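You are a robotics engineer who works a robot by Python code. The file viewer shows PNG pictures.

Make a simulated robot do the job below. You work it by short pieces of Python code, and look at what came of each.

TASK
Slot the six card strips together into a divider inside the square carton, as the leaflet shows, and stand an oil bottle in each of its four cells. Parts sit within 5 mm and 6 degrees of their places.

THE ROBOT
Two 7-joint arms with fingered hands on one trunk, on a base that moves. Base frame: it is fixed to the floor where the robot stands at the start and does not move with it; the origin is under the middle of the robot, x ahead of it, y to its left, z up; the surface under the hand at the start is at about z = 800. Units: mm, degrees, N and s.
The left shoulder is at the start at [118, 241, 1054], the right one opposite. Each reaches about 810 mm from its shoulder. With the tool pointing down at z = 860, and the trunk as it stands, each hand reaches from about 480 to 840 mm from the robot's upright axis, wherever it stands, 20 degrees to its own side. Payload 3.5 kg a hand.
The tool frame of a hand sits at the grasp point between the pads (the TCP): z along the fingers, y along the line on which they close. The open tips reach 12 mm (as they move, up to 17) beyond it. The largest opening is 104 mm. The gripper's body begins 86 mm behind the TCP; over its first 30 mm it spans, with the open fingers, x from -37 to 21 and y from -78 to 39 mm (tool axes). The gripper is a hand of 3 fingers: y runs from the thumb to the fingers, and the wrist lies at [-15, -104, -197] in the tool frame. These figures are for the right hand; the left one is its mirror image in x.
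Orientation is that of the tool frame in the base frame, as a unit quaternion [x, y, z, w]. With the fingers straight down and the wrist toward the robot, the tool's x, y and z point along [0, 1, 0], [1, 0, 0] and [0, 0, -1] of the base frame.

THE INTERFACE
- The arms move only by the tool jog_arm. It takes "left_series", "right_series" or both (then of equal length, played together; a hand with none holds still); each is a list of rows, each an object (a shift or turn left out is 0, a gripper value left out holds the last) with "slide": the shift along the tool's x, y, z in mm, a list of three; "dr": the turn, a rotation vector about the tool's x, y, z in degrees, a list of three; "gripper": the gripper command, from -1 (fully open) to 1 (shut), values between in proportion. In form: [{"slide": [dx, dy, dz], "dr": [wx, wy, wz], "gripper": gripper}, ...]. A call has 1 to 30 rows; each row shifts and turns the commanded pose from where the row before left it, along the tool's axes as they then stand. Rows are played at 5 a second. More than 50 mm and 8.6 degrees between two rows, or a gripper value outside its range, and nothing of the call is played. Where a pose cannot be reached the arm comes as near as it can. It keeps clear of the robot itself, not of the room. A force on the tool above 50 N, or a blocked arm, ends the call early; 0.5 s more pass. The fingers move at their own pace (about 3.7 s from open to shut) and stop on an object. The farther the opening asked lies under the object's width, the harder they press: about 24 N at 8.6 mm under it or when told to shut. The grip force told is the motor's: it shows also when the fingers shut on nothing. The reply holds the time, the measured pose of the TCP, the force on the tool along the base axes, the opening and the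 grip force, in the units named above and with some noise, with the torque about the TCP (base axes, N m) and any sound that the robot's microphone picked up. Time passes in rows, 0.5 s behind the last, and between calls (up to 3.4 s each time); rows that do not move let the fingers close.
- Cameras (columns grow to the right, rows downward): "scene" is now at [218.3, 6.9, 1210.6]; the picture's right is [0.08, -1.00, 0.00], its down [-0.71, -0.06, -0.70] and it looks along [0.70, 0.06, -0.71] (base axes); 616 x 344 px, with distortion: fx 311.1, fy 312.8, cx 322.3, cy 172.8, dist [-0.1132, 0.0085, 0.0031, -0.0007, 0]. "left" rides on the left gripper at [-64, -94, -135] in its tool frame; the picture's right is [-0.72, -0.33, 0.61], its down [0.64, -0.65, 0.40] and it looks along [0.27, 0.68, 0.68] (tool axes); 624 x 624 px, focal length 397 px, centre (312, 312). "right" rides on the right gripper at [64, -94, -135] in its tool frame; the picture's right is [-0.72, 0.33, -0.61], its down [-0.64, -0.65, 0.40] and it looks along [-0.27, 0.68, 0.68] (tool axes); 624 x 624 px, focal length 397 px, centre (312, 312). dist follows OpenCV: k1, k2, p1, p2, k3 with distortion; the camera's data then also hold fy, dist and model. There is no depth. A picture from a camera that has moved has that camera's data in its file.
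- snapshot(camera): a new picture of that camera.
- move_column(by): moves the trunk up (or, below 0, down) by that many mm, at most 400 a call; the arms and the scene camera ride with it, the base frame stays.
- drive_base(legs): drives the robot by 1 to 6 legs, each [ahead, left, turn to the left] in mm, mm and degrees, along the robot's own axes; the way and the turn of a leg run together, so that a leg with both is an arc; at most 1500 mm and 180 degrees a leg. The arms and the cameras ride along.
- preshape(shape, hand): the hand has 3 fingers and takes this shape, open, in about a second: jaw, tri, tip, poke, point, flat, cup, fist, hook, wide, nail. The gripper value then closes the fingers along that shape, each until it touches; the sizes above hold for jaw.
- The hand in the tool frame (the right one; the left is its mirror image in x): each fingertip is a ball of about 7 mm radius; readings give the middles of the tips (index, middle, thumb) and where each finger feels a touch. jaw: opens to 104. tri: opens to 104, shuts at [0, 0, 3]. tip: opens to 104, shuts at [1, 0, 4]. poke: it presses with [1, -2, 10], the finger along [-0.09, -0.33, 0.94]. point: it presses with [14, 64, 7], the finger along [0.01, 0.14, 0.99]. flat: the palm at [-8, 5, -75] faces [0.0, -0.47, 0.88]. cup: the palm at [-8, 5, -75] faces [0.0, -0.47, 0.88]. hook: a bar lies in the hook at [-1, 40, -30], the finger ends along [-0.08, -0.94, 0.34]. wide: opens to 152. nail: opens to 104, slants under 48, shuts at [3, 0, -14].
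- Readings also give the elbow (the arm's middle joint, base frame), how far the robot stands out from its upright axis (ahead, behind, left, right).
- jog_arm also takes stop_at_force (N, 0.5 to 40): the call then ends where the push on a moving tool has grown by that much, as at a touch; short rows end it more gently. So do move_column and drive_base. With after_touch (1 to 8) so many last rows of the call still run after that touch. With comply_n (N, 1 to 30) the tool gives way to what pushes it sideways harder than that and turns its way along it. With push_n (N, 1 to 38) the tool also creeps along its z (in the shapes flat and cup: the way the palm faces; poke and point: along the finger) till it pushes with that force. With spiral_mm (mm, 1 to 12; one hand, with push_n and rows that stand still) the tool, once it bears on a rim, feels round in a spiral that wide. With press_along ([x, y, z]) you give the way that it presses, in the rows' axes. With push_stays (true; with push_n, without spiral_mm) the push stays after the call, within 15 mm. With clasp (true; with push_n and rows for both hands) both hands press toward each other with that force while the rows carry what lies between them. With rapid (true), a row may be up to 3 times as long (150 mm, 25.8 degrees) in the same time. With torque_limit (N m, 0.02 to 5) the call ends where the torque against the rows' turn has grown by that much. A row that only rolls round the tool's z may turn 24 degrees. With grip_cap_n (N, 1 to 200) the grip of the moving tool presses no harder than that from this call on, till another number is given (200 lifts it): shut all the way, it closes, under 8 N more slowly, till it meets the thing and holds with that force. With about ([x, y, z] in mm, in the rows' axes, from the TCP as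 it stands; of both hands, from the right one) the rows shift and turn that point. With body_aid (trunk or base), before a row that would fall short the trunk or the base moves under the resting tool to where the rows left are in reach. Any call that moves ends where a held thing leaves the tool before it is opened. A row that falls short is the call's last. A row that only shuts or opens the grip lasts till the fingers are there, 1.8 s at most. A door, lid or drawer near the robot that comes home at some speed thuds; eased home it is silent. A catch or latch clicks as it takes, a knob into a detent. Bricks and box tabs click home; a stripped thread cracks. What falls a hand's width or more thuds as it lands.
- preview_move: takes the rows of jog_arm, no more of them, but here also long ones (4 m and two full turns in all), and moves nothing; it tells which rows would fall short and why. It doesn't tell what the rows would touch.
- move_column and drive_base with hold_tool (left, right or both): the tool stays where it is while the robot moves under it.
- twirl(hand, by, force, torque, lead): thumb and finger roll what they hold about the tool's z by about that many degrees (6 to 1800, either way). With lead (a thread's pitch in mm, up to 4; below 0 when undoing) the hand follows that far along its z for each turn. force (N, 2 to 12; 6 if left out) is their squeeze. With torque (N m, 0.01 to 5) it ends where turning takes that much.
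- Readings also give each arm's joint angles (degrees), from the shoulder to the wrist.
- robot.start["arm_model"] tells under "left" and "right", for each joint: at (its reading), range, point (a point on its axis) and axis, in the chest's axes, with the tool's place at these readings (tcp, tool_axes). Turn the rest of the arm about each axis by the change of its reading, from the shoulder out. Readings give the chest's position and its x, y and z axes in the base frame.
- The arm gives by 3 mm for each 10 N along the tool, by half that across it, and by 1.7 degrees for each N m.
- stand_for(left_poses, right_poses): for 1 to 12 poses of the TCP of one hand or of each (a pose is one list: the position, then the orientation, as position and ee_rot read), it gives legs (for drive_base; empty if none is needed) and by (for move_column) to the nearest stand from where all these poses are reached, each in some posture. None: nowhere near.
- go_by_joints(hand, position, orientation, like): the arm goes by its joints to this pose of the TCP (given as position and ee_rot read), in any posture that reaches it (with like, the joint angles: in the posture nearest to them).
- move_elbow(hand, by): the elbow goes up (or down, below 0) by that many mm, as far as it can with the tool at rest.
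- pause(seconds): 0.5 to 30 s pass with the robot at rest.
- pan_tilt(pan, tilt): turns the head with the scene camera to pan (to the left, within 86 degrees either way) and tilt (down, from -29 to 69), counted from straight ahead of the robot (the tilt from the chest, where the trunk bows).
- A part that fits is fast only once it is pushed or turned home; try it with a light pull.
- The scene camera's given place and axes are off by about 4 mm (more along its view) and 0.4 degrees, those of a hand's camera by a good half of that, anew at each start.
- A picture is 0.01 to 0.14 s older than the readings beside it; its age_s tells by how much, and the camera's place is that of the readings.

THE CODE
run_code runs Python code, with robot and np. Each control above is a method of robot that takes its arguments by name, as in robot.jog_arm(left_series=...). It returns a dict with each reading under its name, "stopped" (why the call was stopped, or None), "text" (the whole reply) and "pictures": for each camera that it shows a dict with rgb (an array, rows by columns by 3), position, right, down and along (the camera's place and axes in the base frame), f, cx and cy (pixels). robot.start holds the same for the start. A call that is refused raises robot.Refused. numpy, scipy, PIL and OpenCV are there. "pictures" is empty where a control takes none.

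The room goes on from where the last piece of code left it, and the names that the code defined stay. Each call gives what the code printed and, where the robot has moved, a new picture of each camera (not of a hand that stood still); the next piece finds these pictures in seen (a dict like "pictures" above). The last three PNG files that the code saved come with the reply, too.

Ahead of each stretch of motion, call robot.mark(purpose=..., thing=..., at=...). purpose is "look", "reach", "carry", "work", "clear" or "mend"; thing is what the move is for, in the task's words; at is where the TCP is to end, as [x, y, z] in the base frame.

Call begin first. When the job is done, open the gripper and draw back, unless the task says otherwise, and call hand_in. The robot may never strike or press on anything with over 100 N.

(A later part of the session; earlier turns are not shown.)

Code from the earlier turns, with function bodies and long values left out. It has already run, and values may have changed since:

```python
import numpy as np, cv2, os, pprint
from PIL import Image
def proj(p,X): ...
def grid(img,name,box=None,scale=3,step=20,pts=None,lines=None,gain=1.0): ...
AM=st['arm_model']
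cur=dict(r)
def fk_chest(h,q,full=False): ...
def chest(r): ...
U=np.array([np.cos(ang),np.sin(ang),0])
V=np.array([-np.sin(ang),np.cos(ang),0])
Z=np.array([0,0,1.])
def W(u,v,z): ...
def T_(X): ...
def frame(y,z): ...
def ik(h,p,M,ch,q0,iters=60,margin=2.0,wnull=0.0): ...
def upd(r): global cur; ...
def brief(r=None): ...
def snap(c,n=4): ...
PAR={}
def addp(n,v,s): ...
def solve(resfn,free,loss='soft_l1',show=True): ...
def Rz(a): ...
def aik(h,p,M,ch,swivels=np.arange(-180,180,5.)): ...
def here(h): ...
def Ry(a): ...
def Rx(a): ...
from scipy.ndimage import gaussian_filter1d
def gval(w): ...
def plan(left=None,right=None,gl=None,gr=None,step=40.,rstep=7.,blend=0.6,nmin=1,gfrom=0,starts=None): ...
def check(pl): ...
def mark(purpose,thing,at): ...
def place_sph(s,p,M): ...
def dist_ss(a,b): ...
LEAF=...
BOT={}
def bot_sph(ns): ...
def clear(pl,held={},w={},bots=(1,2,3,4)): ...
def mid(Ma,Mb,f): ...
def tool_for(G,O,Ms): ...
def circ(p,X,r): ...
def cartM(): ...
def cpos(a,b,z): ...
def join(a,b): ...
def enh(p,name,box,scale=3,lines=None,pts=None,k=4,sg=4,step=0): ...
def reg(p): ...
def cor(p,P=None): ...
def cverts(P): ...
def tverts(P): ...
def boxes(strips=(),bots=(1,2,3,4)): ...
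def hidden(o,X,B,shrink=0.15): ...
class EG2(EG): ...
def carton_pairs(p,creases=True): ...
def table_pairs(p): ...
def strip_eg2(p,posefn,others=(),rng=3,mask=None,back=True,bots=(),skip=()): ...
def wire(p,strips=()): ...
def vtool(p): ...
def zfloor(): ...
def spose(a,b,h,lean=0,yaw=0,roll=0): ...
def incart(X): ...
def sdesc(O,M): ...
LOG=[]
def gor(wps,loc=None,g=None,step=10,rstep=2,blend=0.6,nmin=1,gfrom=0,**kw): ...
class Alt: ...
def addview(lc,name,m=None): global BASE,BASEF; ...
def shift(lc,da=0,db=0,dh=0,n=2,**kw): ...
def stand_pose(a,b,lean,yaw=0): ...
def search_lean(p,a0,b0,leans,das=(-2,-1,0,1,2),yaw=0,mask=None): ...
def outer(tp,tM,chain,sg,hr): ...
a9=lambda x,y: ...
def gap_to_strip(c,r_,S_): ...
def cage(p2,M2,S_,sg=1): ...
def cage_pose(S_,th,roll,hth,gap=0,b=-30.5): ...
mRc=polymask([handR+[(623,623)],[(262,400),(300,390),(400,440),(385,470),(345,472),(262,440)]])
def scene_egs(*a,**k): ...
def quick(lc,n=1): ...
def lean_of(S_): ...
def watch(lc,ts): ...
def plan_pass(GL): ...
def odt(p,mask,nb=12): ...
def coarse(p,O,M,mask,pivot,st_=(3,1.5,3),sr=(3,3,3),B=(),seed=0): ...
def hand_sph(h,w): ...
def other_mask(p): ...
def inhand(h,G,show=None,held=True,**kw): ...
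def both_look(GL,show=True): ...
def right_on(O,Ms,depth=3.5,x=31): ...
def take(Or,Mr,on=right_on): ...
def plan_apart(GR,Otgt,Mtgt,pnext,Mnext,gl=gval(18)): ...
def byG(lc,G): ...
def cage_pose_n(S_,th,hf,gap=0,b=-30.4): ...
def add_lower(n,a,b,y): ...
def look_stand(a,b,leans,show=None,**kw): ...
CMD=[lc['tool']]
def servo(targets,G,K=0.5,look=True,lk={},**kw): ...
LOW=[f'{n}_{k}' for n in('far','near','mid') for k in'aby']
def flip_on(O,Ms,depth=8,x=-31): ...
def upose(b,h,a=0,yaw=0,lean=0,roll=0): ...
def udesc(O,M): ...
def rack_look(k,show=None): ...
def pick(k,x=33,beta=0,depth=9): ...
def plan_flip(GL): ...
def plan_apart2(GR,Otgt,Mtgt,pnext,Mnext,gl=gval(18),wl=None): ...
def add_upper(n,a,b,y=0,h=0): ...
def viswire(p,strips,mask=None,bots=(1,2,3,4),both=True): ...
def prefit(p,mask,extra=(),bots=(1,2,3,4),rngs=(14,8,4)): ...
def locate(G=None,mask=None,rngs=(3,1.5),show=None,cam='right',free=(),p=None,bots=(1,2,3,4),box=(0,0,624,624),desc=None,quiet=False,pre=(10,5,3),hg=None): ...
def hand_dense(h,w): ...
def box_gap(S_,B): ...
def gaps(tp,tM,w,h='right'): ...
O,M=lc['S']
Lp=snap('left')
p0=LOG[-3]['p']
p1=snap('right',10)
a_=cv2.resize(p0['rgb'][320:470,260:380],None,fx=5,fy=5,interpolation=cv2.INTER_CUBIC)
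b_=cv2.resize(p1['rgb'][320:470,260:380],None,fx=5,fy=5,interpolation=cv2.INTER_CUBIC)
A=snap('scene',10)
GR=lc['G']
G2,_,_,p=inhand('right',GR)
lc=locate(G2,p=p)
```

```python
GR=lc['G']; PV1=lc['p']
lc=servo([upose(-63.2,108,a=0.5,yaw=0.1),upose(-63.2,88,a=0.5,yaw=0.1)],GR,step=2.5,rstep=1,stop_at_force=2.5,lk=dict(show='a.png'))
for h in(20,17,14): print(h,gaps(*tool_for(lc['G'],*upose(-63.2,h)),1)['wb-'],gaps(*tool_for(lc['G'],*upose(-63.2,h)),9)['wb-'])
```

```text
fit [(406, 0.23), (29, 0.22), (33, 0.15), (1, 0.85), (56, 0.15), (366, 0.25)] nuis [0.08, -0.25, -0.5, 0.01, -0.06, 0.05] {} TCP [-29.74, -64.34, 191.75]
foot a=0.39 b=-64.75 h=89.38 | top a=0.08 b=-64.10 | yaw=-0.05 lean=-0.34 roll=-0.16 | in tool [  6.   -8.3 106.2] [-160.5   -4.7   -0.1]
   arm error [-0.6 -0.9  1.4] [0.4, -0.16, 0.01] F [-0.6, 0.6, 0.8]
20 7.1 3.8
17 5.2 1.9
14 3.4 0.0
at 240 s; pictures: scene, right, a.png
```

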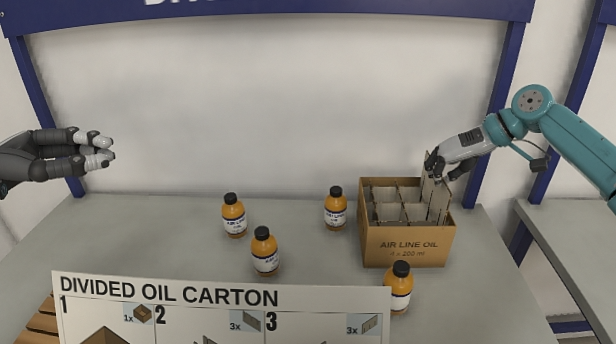

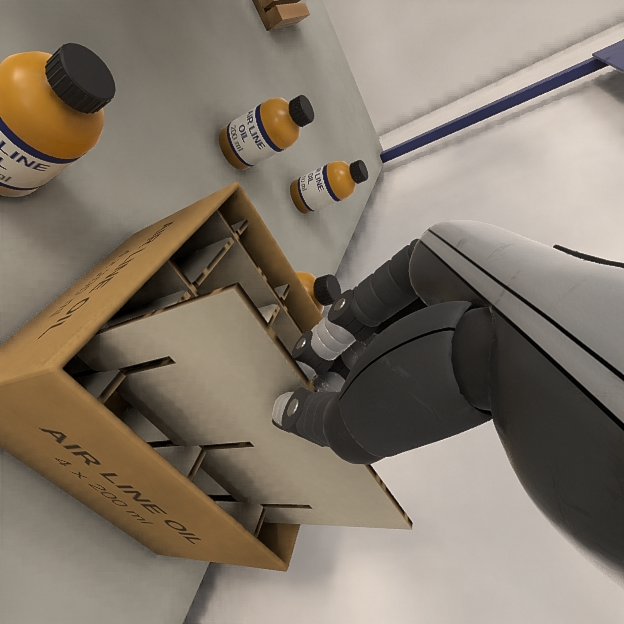

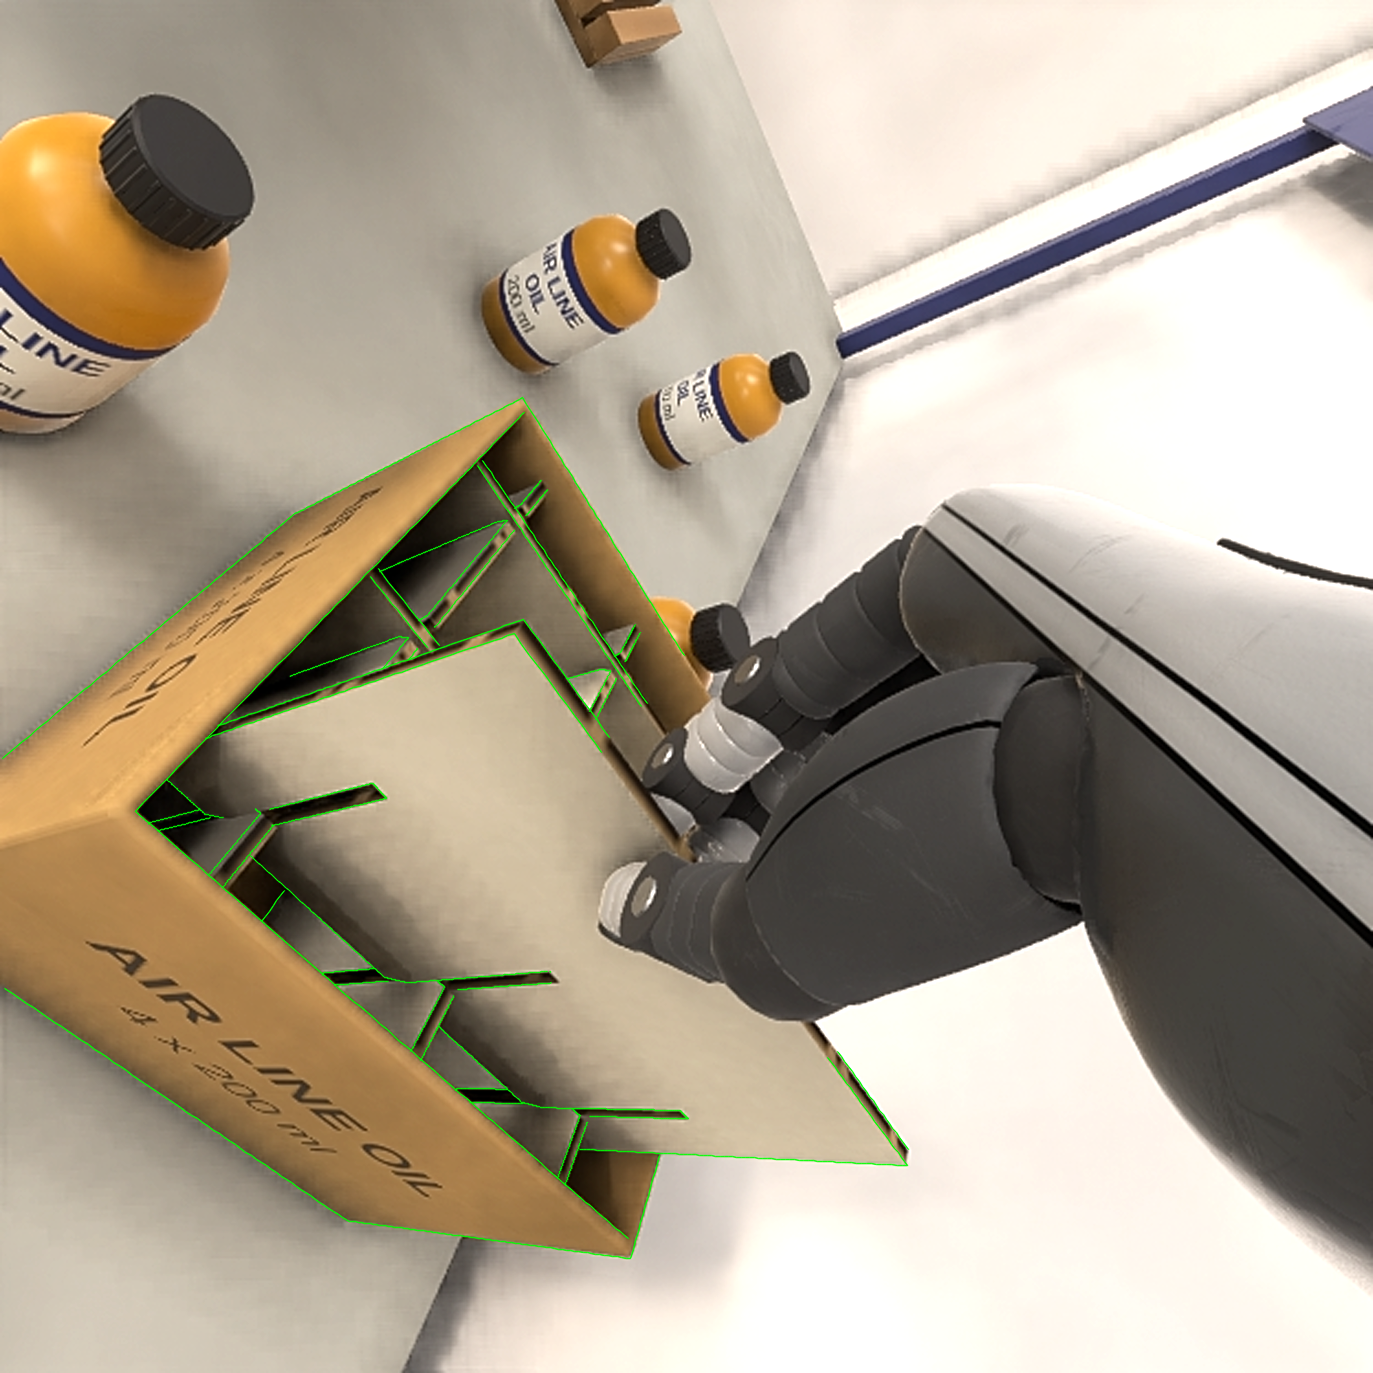

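```python
GR=lc['G']; PV2=lc['p']
w_=tool_for(GR,*upose(-63.6,18,a=0.4,yaw=0.1))
r=gor([w_],dict(tool=CMD[0]),step=5,rstep=1,stop_at_force=3); CMD[0]=w_
print(r['stopped'],cur['right_contact_force'],cur.get('right_touch'))
add_upper('xr',0.3,-63.6,0,h=18)
lc=locate(show='b.png')
if not r['stopped']:
    tp,tM=here('right'); mark('clear','card strip',tp+Z*15)
    r=upd(robot.jog_arm(right_series=[{'gripper':gval(8.5)}]*2)); print(r['right_mean force'],r['right_grip_width'],r.get('sound'))
    PAR['xr_h']=0
    lc=locate(show='a.png',free=LOW)
```

```text
None [-0.6, 0.0, -0.3] [[6.3, 0.5, 3.9], [-10.9, 2.0, 2.8], [-0.7, -2.7, 3.7]]
fit [(489, 0.23), (12, 0.45), (14, 0.57), (18, 0.6), (0, 0)] nuis [-0.54, -1.22, -0.81, 0.03, -0.13, 0.06] {} TCP [-30.21, -64.19, 121.18]
[0.18, -0.01, -0.05] 7.5 None
fit [(504, 0.23), (17, 0.7), (21, 0.13), (163, 0.15), (1, 0.0)] nuis [-0.59, -1.22, -0.73, 0.03, -0.14, 0.1] {'far_a': 65.45, 'far_b': 1.28, 'far_y': 0.3, 'near_a': -64.69, 'near_b': 1.34, 'near_y': 0.15, 'mid_a': 0.69, 'mid_b': 1.86, 'mid_y': 0.03} TCP [-30.19, -64.18, 121.05]
at 245 s; pictures: scene, right, b.png, a.png
```

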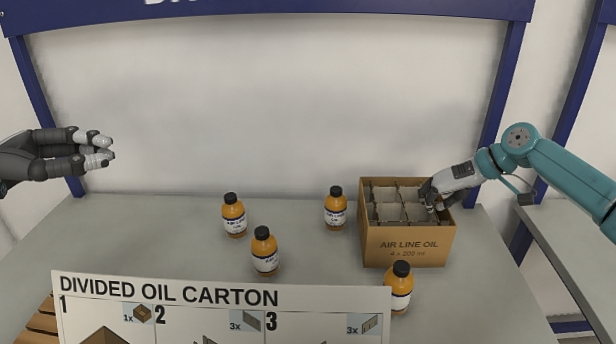

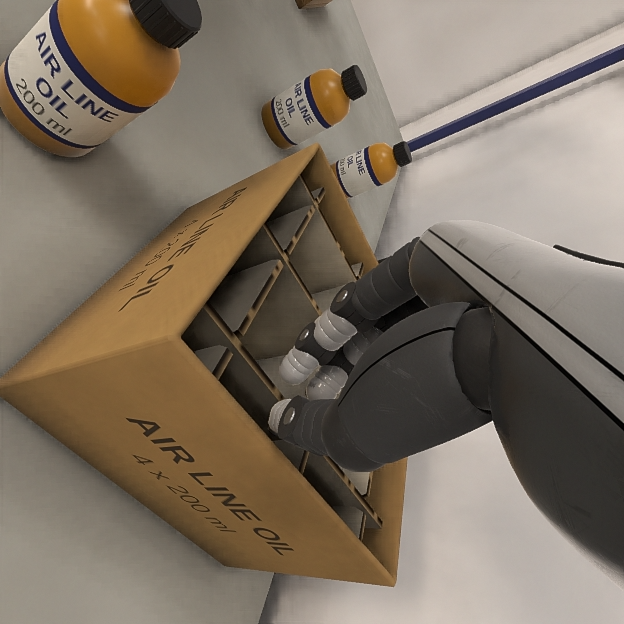

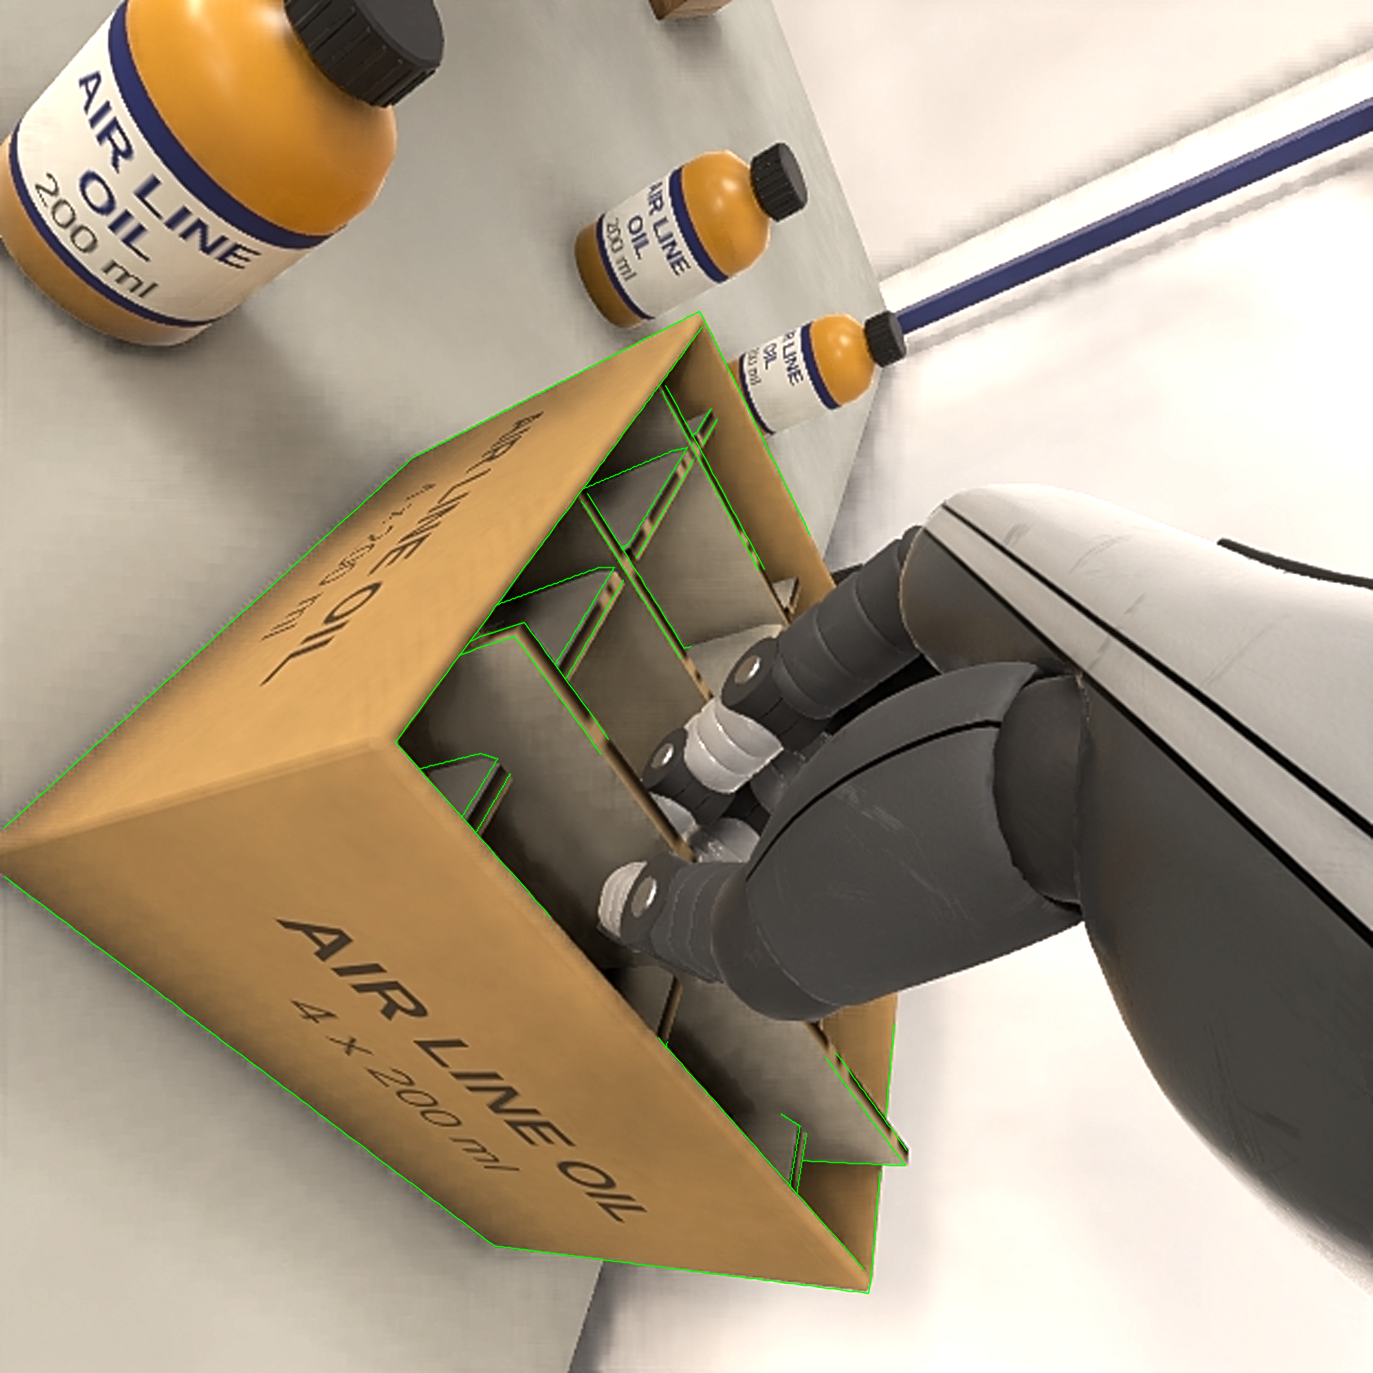

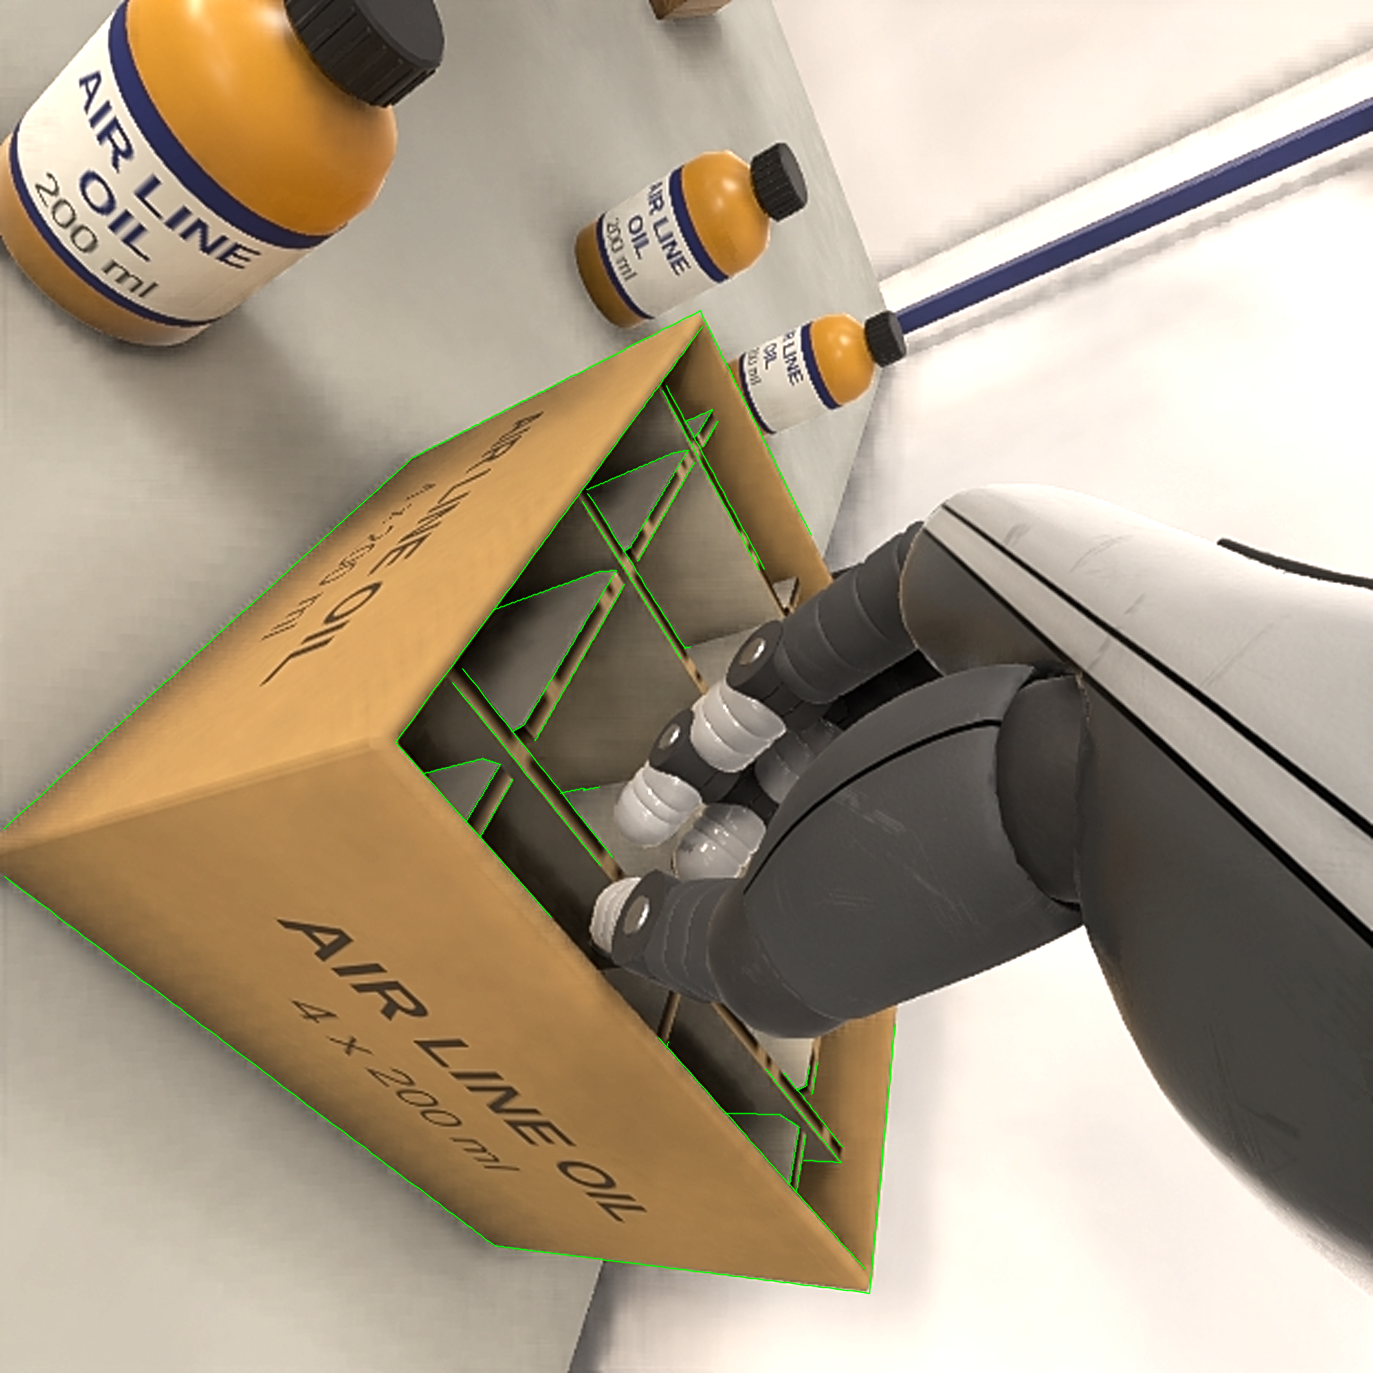

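```python
PV3=lc['p']
for n,v,s_ in(('bR',27.3,2),('bHb',78,4),('bHs',22,4),('bRc',14.5,1.5),('bC0',101,3),('bC1',115.3,3),('bL0',15,4),('bL1',66,4),('bF',3,1)): addp(n,v,s_)
BSH=['bR','bHb','bHs','bRc','bC0','bC1','bL0','bL1']
def bprof(P,k,s):
    "k: 0 foot fillet, 1 body, 2 shoulder, 3 cap side, 4/5 label edges -> r,z,nr,nz"
    s=np.asarray(s,float); o=np.ones_like(s)
    if k==0: t=s*np.pi/2; return P['bR']-P['bF']*(1-np.sin(t)),P['bF']*(1-np.cos(t)),np.sin(t),-np.cos(t)
    if k==1: return P['bR']*o,P['bF']+(P['bHb']-P['bF'])*s,o,0*o
    if k==2: t=s*1.15; return P['bR']*np.cos(t),P['bHb']+P['bHs']*np.sin(t),P['bHs']*np.cos(t),P['bR']*np.sin(t)
    if k==3: return P['bRc']*o,P['bC0']+(P['bC1']-P['bC0'])*s,o,0*o
    return (P['bR']+0.1)*o,P['bL0' if k==4 else 'bL1']*o,o,0*o
def brad(z,P=None):
    P=P or PAR; r=np.where((z>0)&(z<P['bHb']),P['bR'],0.); r=np.where((z>0)&(z<P['bF']),P['bR']-P['bF']+np.sqrt(np.clip(P['bF']**2-(P['bF']-z)**2,0,None)),r)
    r=np.where(z>=P['bHb'],P['bR']*np.sqrt(np.clip(1-((z-P['bHb'])/P['bHs'])**2,0,None)),r); return np.where((z>P['bC0'])&(z<P['bC1']),P['bRc'],r)
def bhid(o,X,O,M,tol=0.5):
    a=M.T@(o-O); Xl=(X-O)@M; d=a-Xl; L=np.linalg.norm(d,axis=1); d/=L[:,None]
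    tc=((np.array([0,0,58])-Xl)*d).sum(1); ts=tc[:,None]+np.arange(-70,70.,1.)[None]; Q=Xl[:,None]+ts[...,None]*d[:,None]
    return ((np.hypot(Q[...,0],Q[...,1])<brad(Q[...,2])-tol)&(brad(Q[...,2])>0)&(ts>1)&(ts<L[:,None])).any(1)
def bcurves(c):
    "contours seen from c (bottle frame): list of (k,s,phi)"
    rho=np.hypot(c[0],c[1]); ph=np.arctan2(c[1],c[0]); out=[]
    for k in(1,3):
        s=np.linspace(0.04,0.96,40 if k==1 else 10); r,z,nr,nz=bprof(PAR,k,s); da=np.arccos(np.clip(r/rho,-1,1))
        out+=[(k,s,ph+da),(k,s,ph-da)]
    for k in(0,2):
        F=ph+np.linspace(-np.pi,np.pi,91)+(np.pi if k==2 else 0); s=np.linspace(0,1,200); r,z,nr,nz=bprof(PAR,k,s)
        g=nr*(rho*np.cos(F-ph)[:,None]-r)+nz*(c[2]-z); ch=(g[:,:-1]*g[:,1:]<0); ok=np.flatnonzero(ch.any(1))
        for r_ in np.split(ok,np.flatnonzero(np.diff(ok)>1)+1):
            if len(r_)>2: out.append((k,s[ch[r_].argmax(1)],F[r_]))
    da=np.arccos(min(1,PAR['bRc']/rho)); up=c[2]>PAR['bC1']
    out.append((3,np.ones(25),ph+np.linspace(da,2*np.pi-da,25) if up else ph+np.linspace(-da,da,25))); out.append((3,np.zeros(21),ph+np.linspace(-da,da,21)*0.93))
    da=np.arccos(min(1,PAR['bR']/rho))*0.85
    for k in(4,5): out.append((k,np.zeros(25),ph+np.linspace(-da,da,25)))
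    return out
def bpts(P,k,s,F): r,z,_,_=bprof(P,k,s); return np.c_[r*np.cos(F),r*np.sin(F),z]
class EB:
    def __init__(s,p,fn,B=(),rng=3,mask=None,sig=0.4,others=(),kinds=(0,1,2,3,5)):
        s.p=p;s.fn=fn;s.sig=sig;q=cor(p);O,M=fn(PAR);img=p.get('rgbf',p['rgb']).astype(np.float32);H_,W_=img.shape[:2];s.it=[];s.lines=[]
        for k,ss,F in bcurves(M.T@(q['position']-O)):
            X=O+bpts(PAR,k,ss,F)@M.T; uv=proj(q,X); d=np.gradient(uv,axis=0); d/=np.linalg.norm(d,axis=1)[:,None]+1e-9; n=np.c_[-d[:,1],d[:,0]]
            ok=((X-q['position'])@q['along']>20)&(uv[:,0]>3)&(uv[:,1]>3)&(uv[:,0]<W_-4)&(uv[:,1]<H_-4)
            if not ok.any(): continue
            ok&=~hidden(q['position'],X,B,shrink=-1)&~bhid(q['position'],X,O,M)
            for o in others: ok&=~bhid(q['position'],X,*o,tol=-1)
            if mask is not None: ok[ok]&=~mask[uv[ok,1].round().astype(int),uv[ok,0].round().astype(int)]
            idx=np.flatnonzero(ok)
            if not len(idx): continue
            s.lines+=[uv[r_] for r_ in np.split(idx,np.flatnonzero(np.diff(idx)>1)+1) if len(r_)>1]
            if k not in kinds: continue
            sv=np.arange(-rng-2.5,rng+2.51,0.25);prof=0
            for j in(-1,0,1):
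                Q=(uv[idx]+j*d[idx])[:,None,:]+sv[None,:,None]*n[idx][:,None,:]
                prof=prof+cv2.remap(img,Q[...,0].astype(np.float32),Q[...,1].astype(np.float32),cv2.INTER_LINEAR,borderMode=cv2.BORDER_REPLICATE)/3
            g3=gaussian_filter1d(prof,2,axis=1,order=1)*4; gr=np.sqrt((g3**2).mean(2))
            if k==5:
                up=np.sign(((proj(q,X[idx]+M[:,2])-uv[idx])*n[idx]).sum(1)); gr=(g3[...,0]-g3[...,2])*up[:,None]
            keep=[];px=[]
            for i,gg in zip(idx,gr):
                m=10+np.argmax(gg[10:-10])
                if gg[m]<3.5 or gg[m]<gg[m-1] or gg[m]<gg[m+1]: continue
                w=np.clip(gg[m-5:m+6]-0.5*gg[m],0,None); keep.append(i); px.append(uv[i]+n[i]*(w@sv[m-5:m+6])/w.sum())
            if keep: s.it.append([k,ss[keep],F[keep],np.array(px),n[keep]])
    @property
    def px(s): return np.vstack([np.zeros((0,2))]+[i[3] for i in s.it])
    def res(s,P):
        if not s.it: return np.zeros(0)
        q=cor(s.p,P);O,M=s.fn(P); X=np.vstack([bpts(P,k,ss,F) for k,ss,F,_,_ in s.it]); return ((proj(q,O+X@M.T)-s.px)*np.vstack([i[4] for i in s.it])).sum(1)/s.sig
    def prune(s,t):
        r=np.abs(s.res(PAR)*s.sig)<t; j=0; new=[]
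        for it in s.it:
            m=r[j:j+len(it[1])]; j+=len(it[1])
            if m.any(): new.append([it[0]]+[a[m] for a in it[1:]])
        s.it=new
for n in BOT: u_,v_,_=T_(BOT[n]); addp(f'B{n}u',u_,4); addp(f'B{n}v',v_,4)
def bstand(n): return lambda P:(W(P[f'B{n}u'],P[f'B{n}v'],P['zt']),np.eye(3))
def held_of(l): return [l['SP']['held']] if 'held' in l['SP'] else []
VS=[]
for l in LOG[-24:]:
    if all(np.linalg.norm(np.array(l['p']['position'])-np.array(m['p']['position']))>15 for m in VS) and max(abs(PAR[n]) for n in reg(l['p'])[3:])<0.3: VS.append(l)
print(len(VS))
for rg in(9,5,3,1.5):
    E=[EB(l['p'],bstand(n),boxes(held_of(l),())[:5]+boxes(held_of(l),())[6:6+len(held_of(l))],rg,mRc) for l in VS for n in BOT]; E=[e for e in E if e.it]
    solve(lambda P:np.concatenate([e.res(P) for e in E])/max(1,rg/3),BSH+['bF']+[f'B{n}{c}' for n in BOT for c in'uv'],loss='cauchy',show=rg<2)
for nm,l in(('a.png',VS[-1]),('b.png',VS[-3])):
    EE_=[e for e in E if e.p is l['p']]; grid(l['p']['rgb'],nm,(0,0,430,330),3.2,0,lines=sum([e.lines for e in EE_],[]),gain=1.2)
```

```text
16
rms 1.47 bR=27.96(0.02) bHb=71.98(0.21) bHs=24.74(0.31) bRc=15.08(0.02) bC0=98.94(0.06) bC1=113.88(0.06) bL0=15.00(4.00) bL1=67.66(0.06) bF=3.96(0.13) B1u=576.01(0.02) B1v=58.16(0.07) B2u=813.31(0.08) B2v=174.55(0.11) B3u=664.03(0.02) B3v=329.37(0.10) B4u=780.14(0.04) B4v=427.36(0.12)
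at 245 s; pictures: a.png, b.png
```

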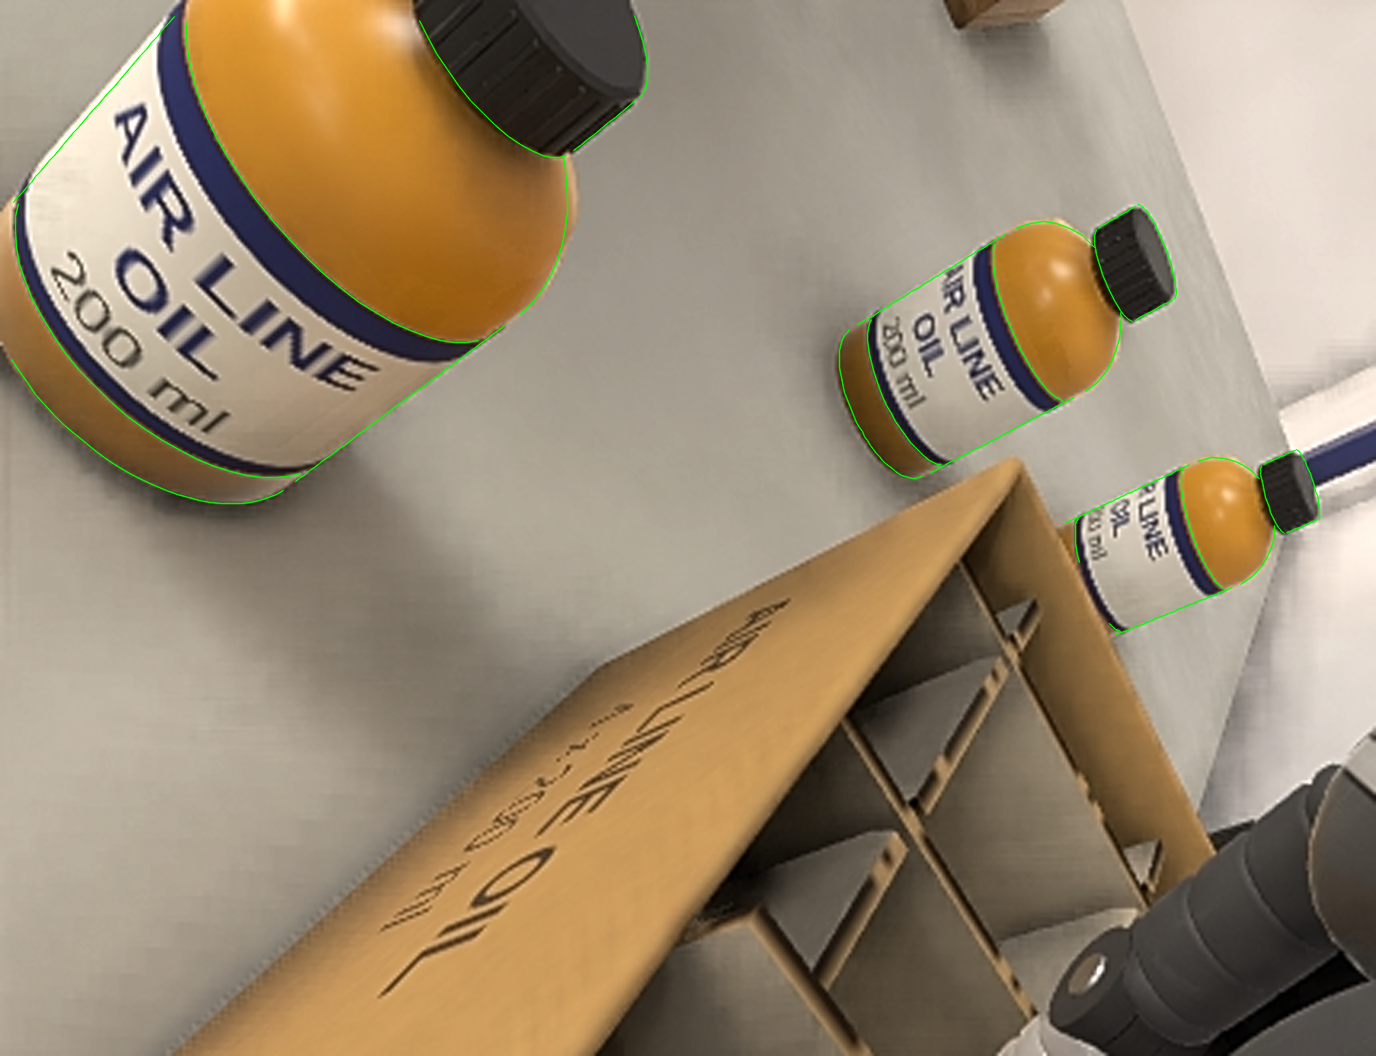

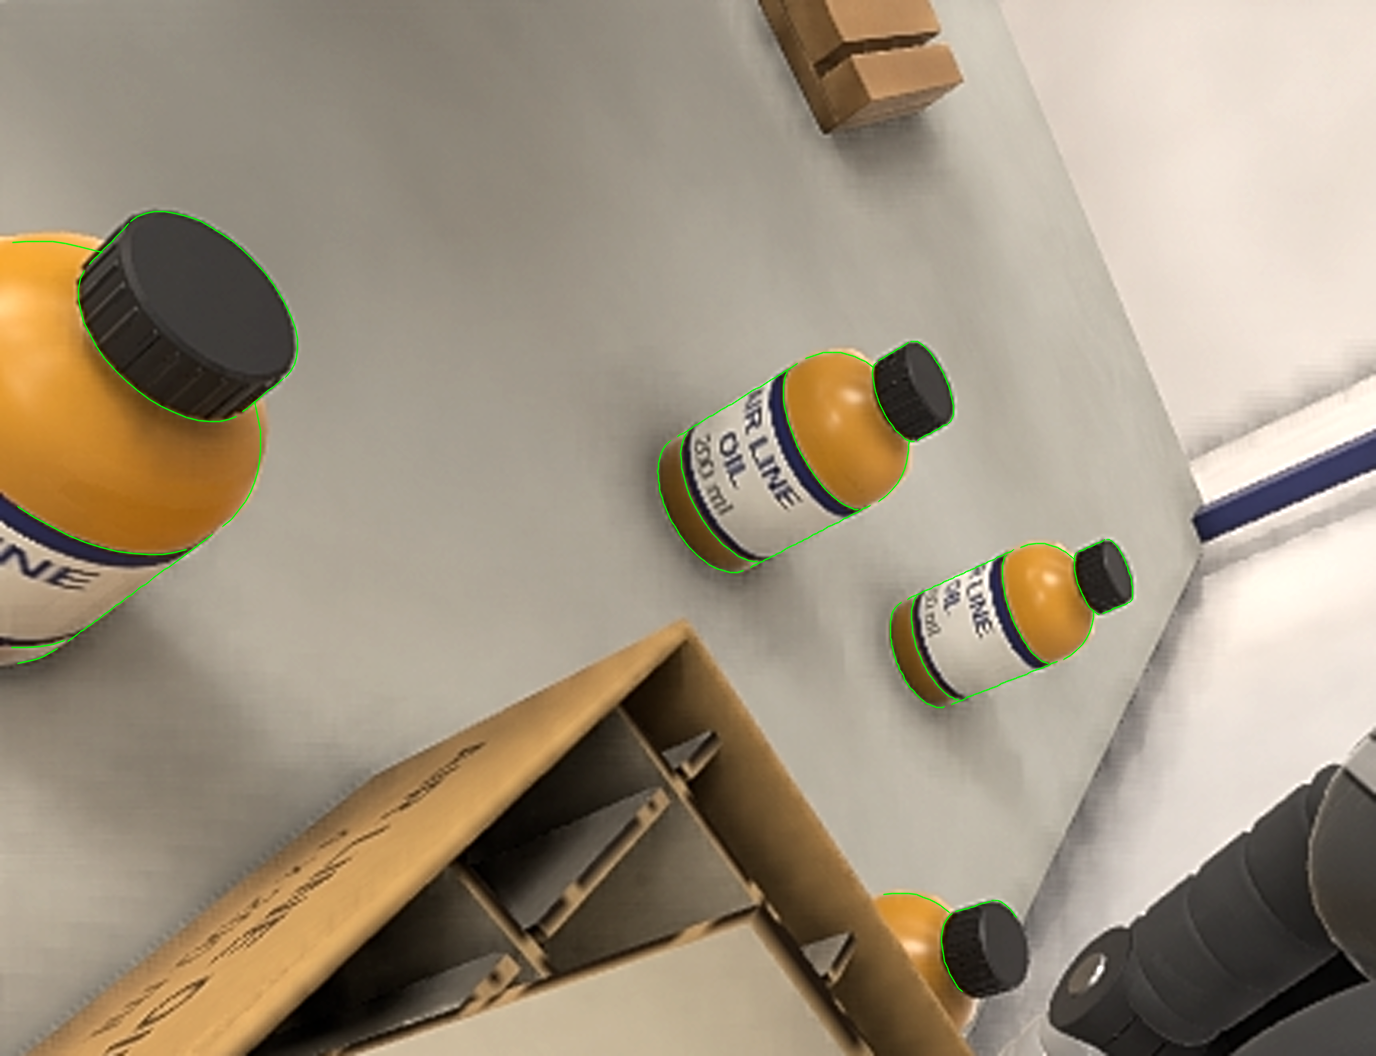

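```python
for n in BOT: BOT[n]=W(PAR[f'B{n}u'],PAR[f'B{n}v'],PAR['zt']+114)
ims=[]
for nm in['A1','A2','A3','A4','A5','A6']:
    a_=globals()[nm]; print(nm,np.round(a_['position']),np.round(a_['along'],2)); ims.append(a_['rgb'])
Image.fromarray(np.vstack([np.hstack(ims[i:i+2]) for i in(0,2,4)])).save('a.png')
print(robot.start['text'][:1500])
print(AM['right']['range'])
```

```text
A1 [ 230.    0. 1275.] [ 1.   0.  -0.1]
A2 [ 197.   71. 1242.] [ 0.6  0.7 -0.4]
A3 [ 146.  -56. 1182.] [ 0.1 -0.4 -0.9]
A4 [ 164.    0. 1341.] [ 0.7  0.  -0.7]
A5 [ 121.   60. 1323.] [ 0.3  0.5 -0.8]
A6 [ 206.  198. 1323.] [ 0.3  0.5 -0.8]
t: 0.0
left_position: [441.2, 293.4, 1166.7]
left_ee_rot: [0.707, 0.707, 0.0, 0.0]
left_contact_force: [-1.0, -0.6, 0.0]
left_ft_torque: [-0.01, 0.01, 0.01]
left_grip_width: 103.7
left_grasp_force: 0.2
left_shape: jaw
left_fingertips: [[-5.7, 57.6, 3.3], [11.0, 58.9, 4.6], [0.4, -58.7, 1.6]]
left_joint angles: [136.4, 58.3, -59.0, 108.7, 95.2, -115.2, 50.6]
left_elbow: [262.8, 485.5, 1161.2]
right_position: [533.3, -194.1, 1074.6]
right_ee_rot: [0.708, 0.707, 0.001, 0.0]
right_contact_force: [-0.8, 0.7, 0.2]
right_ft_torque: [-0.02, -0.01, -0.01]
right_grip_width: 103.5
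right_grasp_force: 0.0
right_shape: jaw
right_fingertips: [[5.7, 57.3, 3.0], [-10.7, 58.9, 4.4], [0.3, -58.4, 2.4]]
right_joint angles: [109.4, 38.4, -48.5, 109.7, 70.2, -115.2, 57.4]
right_elbow: [366.2, -411.1, 1092.4]
trunk travel left (down, up): [-154.0, 600.0]
robot x, y, heading: [1.5, 0.4, -0.1]
stands out: [609.0, 240.0, 558.0, 486.0]
chest position: [98.4, -0.7, 1059.4]
chest axes: [[0.9619, 0.0, -0.2734], [0.0, 1.0, 0.0], [0.2734, 0.0, 0.9619]]
head pan, tilt: [4.9, 45.5]
[[-66.0, 170.0], [-23.0, 147.0], [-147.0, 147.0], [2.0, 144.0], [-164.0, 164.0], [-115.0, 115.0], [-172.0, 172.0]]
at 245 s; pictures: a.png
```

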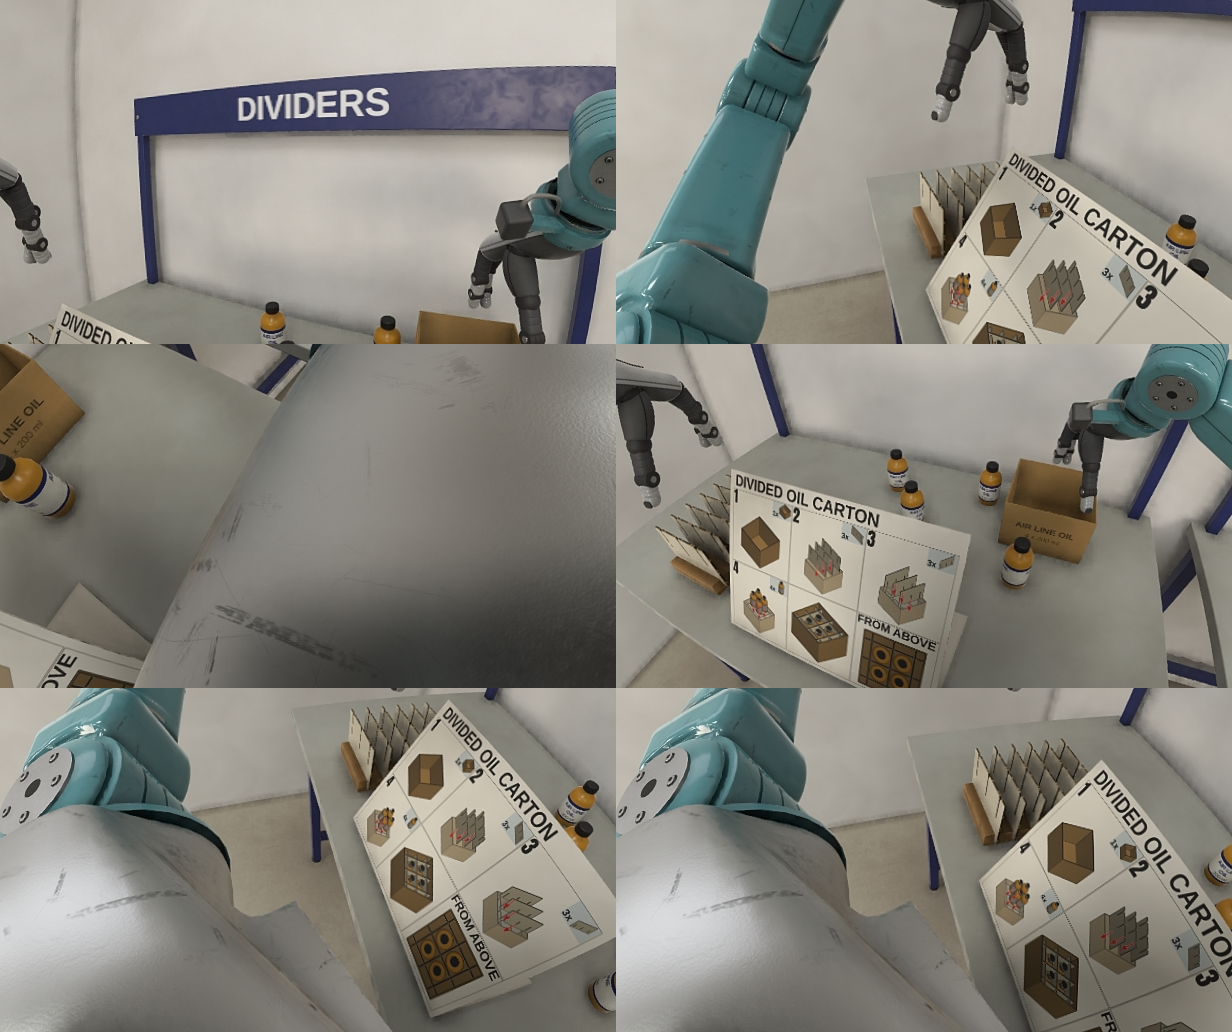

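```python
def capM(psi,beta=10,tilt=0): return frame(U*np.cos(np.radians(psi))+V*np.sin(np.radians(psi)),-Z)@Ry(-beta)@Rx(tilt)
def cap_pose(top,psi,beta=10,dep=6.0):
    M=capM(psi,beta); return top-Z*dep-M@np.array([-1.5,-0.3,3.3]),M
CELL={'fl':(32.8,34.1),'fr':(32.8,-31.0),'nl':(-32.2,34.1),'nr':(-32.2,-31.0)}
for beta in(0,10,20):
  for psi in(35,45,53,60,68):
    row=[]
    for hh in(0,2,4,6):
        tp,tM=cap_pose(cpos(*CELL['fl'],zfloor()+114+hh),psi+0.7,beta); g=gaps(tp,tM,27); row.append(min(g.values()))
    print(beta,psi,row)
def chest2(u0,v0,hd,dz):
    t=np.radians(max(0,8.5-0.0605*dz)); C=Rz(hd)@Ry(np.degrees(t)); return W(u0,v0,1181+dz)+Rz(hd)@np.array([8+330*np.sin(t),-1.5,0]),C
def armsph(e,w,s): return np.array([(*(e+(w-e)*f),48) for f in np.linspace(0,1,9)]+[(*(e+(s-e)*f),55) for f in np.linspace(0,1,9)])
def evalp(tp,tM,ch,sw=(30,50,70,90)):
    o,d=aik('right',tp,tM,ch,np.array(sw,float)); res={}
    for s_,mg,q,e in o:
        if q[5]<0 and mg>5:
            _,_,pts,_=fk_chest('right',q,True); pts=pts@ch[1].T+ch[0]; res[s_]=round(float(dist_ss(armsph(pts[3],pts[5],pts[1]),LEAF)))
    return round(float(d)),[res.get(s_) for s_ in sw]
ch=chest(cur); print(T_([82.3,140.3,0]))
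for n in(1,2,3,4):
    for psi in(40,55,70): print(n,psi,evalp(*cap_pose(BOT[n],psi),ch))
for c in CELL: print(c,[evalp(*cap_pose(cpos(*CELL[c],zfloor()+114+hh),53),ch) for hh in(0,135)])
print('bottle 4')
for hd in(0,15,25,35,45):
  for v0 in(110,160,230,300):
    for dz in(0,60):
        ch=chest2(22,v0,hd,dz); b_=min([evalp(*cap_pose(BOT[4],psi,15),ch)+(psi,) for psi in(35,45,55,65,75)],key=lambda x:x[0])
        if b_[0]<578: print(hd,v0,dz,b_)
```

```text
0 35 [-5.7, -3.8, -2.2, -0.4]
0 45 [-4.6, -2.9, -1.2, 0.5]
0 53 [-3.1, -1.5, 0.1, 1.7]
0 60 [-3.0, -1.6, -0.2, 1.2]
0 68 [-3.6, -2.0, -0.6, 0.9]
10 35 [-4.1, -2.4, -0.6, 1.1]
10 45 [-2.8, -1.3, 0.4, 1.8]
10 53 [-3.7, -2.2, -0.7, 0.7]
10 60 [-4.3, -2.9, -1.3, 0.1]
10 68 [-4.6, -3.3, -1.7, -0.2]
20 35 [-2.5, -0.8, 0.9, 2.3]
20 45 [-4.1, -2.5, -1.0, 0.5]
20 53 [-5.0, -3.6, -2.0, -0.5]
20 60 [-5.8, -4.1, -2.6, -1.0]
20 68 [-6.1, -4.5, -2.9, -1.4]
[ 26.  160.6   0. ]
1 40 (309, [85, 85, 85, 85])
1 55 (322, [111, 111, 111, 111])
1 70 (342, [135, 137, 137, 137])
2 40 (563, [62, 82, 99, 112])
2 55 (572, [68, 83, 96, 106])
2 70 (589, [None, None, None, None])
3 40 (504, [-10, 16, 40, 65])
3 55 (503, [-8, 26, 53, 74])
3 70 (510, [1, 36, 65, 84])
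4 40 (655, [None, None, None, None])
4 55 (653, [None, None, None, None])
4 70 (660, [None, None, None, None])
fl [(534, [138, 162, 178, 189]), (534, [145, 171, 192, 205])]
fr [(536, [161, 182, 197, 205]), (537, [168, 192, 208, 218])]
nl [(470, [151, 176, 191, 198]), (470, [158, 192, 214, 228])]
nr [(472, [181, 207, 223, 230]), (472, [182, 211, 228, 237])]
bottle 4
0 300 0 (576, [-13, -4, 8, 22], 45)
15 230 0 (547, [-38, -19, 5, 31], 55)
15 300 0 (513, [-49, -34, -2, 30], 45)
15 300 60 (545, [-20, 4, 33, 63], 45)
25 110 0 (576, [0, 8, 18, 29], 55)
25 160 0 (546, [-31, -9, 12, 33], 55)
25 160 60 (577, [30, 40, 51, 63], 55)
25 230 0 (509, [-40, -25, 2, 33], 45)
25 230 60 (540, [-13, 14, 40, 68], 55)
25 300 0 (477, [-43, -35, -4, 32], 45)
25 300 60 (508, [-33, -2, 32, 69], 45)
35 110 0 (538, [-29, -8, 16, 39], 55)
35 110 60 (569, [21, 37, 52, 68], 55)
35 160 0 (510, [-45, -21, 8, 36], 55)
35 160 60 (541, [-3, 19, 46, 73], 55)
35 230 0 (475, [-54, -32, 2, 35], 45)
35 230 60 (506, [-26, 3, 39, 73], 45)
35 300 0 (446, [-51, -42, -6, 34], 45)
35 300 60 (477, [-42, -11, 30, 72], 45)
45 110 0 (506, [-43, -18, 13, 38], 55)
45 110 60 (536, [-3, 21, 50, 76], 55)
45 160 0 (480, [-47, -25, 7, 35], 55)
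45 160 60 (509, [-19, 11, 45, 75], 55)
45 230 0 (448, [-48, -35, 0, 35], 45)
45 230 60 (477, [-37, -3, 37, 75], 45)
45 300 0 (424, [-51, -45, -8, 34], 35)
45 300 60 (452, [-49, -16, 28, 73], 35)
at 245 s; pictures: none, as the robot has not moved
```

```python
DEP=6.5
tp,tM=here('right'); pg,Mg=cap_pose(BOT[1],68,10,DEP)
pl=plan(right=[(tp+Z*40,tM),((tp+pg)/2+Z*62,mid(tM,Mg,0.6)),(pg+Z*32,Mg)],gr=gval(46),step=30,blend=0.7,gfrom=0.25)
clear(pl,w={'right':30}); print([min(gaps(*x,9 if i<3 else 46).values()) for i,x in enumerate(pl[1]['right'])])
def pred_elbow(pl,h='right'):
    q=np.array(cur[h+'_joint angles']); ch=chest(cur)
    for p_,M_ in pl[1][h]: q,err,pts=ik(h,p_,M_,ch,q)
    return np.round(q),T_(pts[3])
print(pred_elbow(pl),check(pl))
```

```text
11 rows {'right-carton': (-2, 0), 'right-bot': (21, 10)}
[7.1, 16.6, 31.7, 36.8, 39.2, 42.3, 41.1, 44.5, 53.2, 59.6, 63.4]
(array([ 63.,  75., -57., 122.,  74., -55.,  -4.]), array([ 373.7, -270.7, 1130.8])) (True, ['every row is in reach'])
at 245 s; pictures: scene
```

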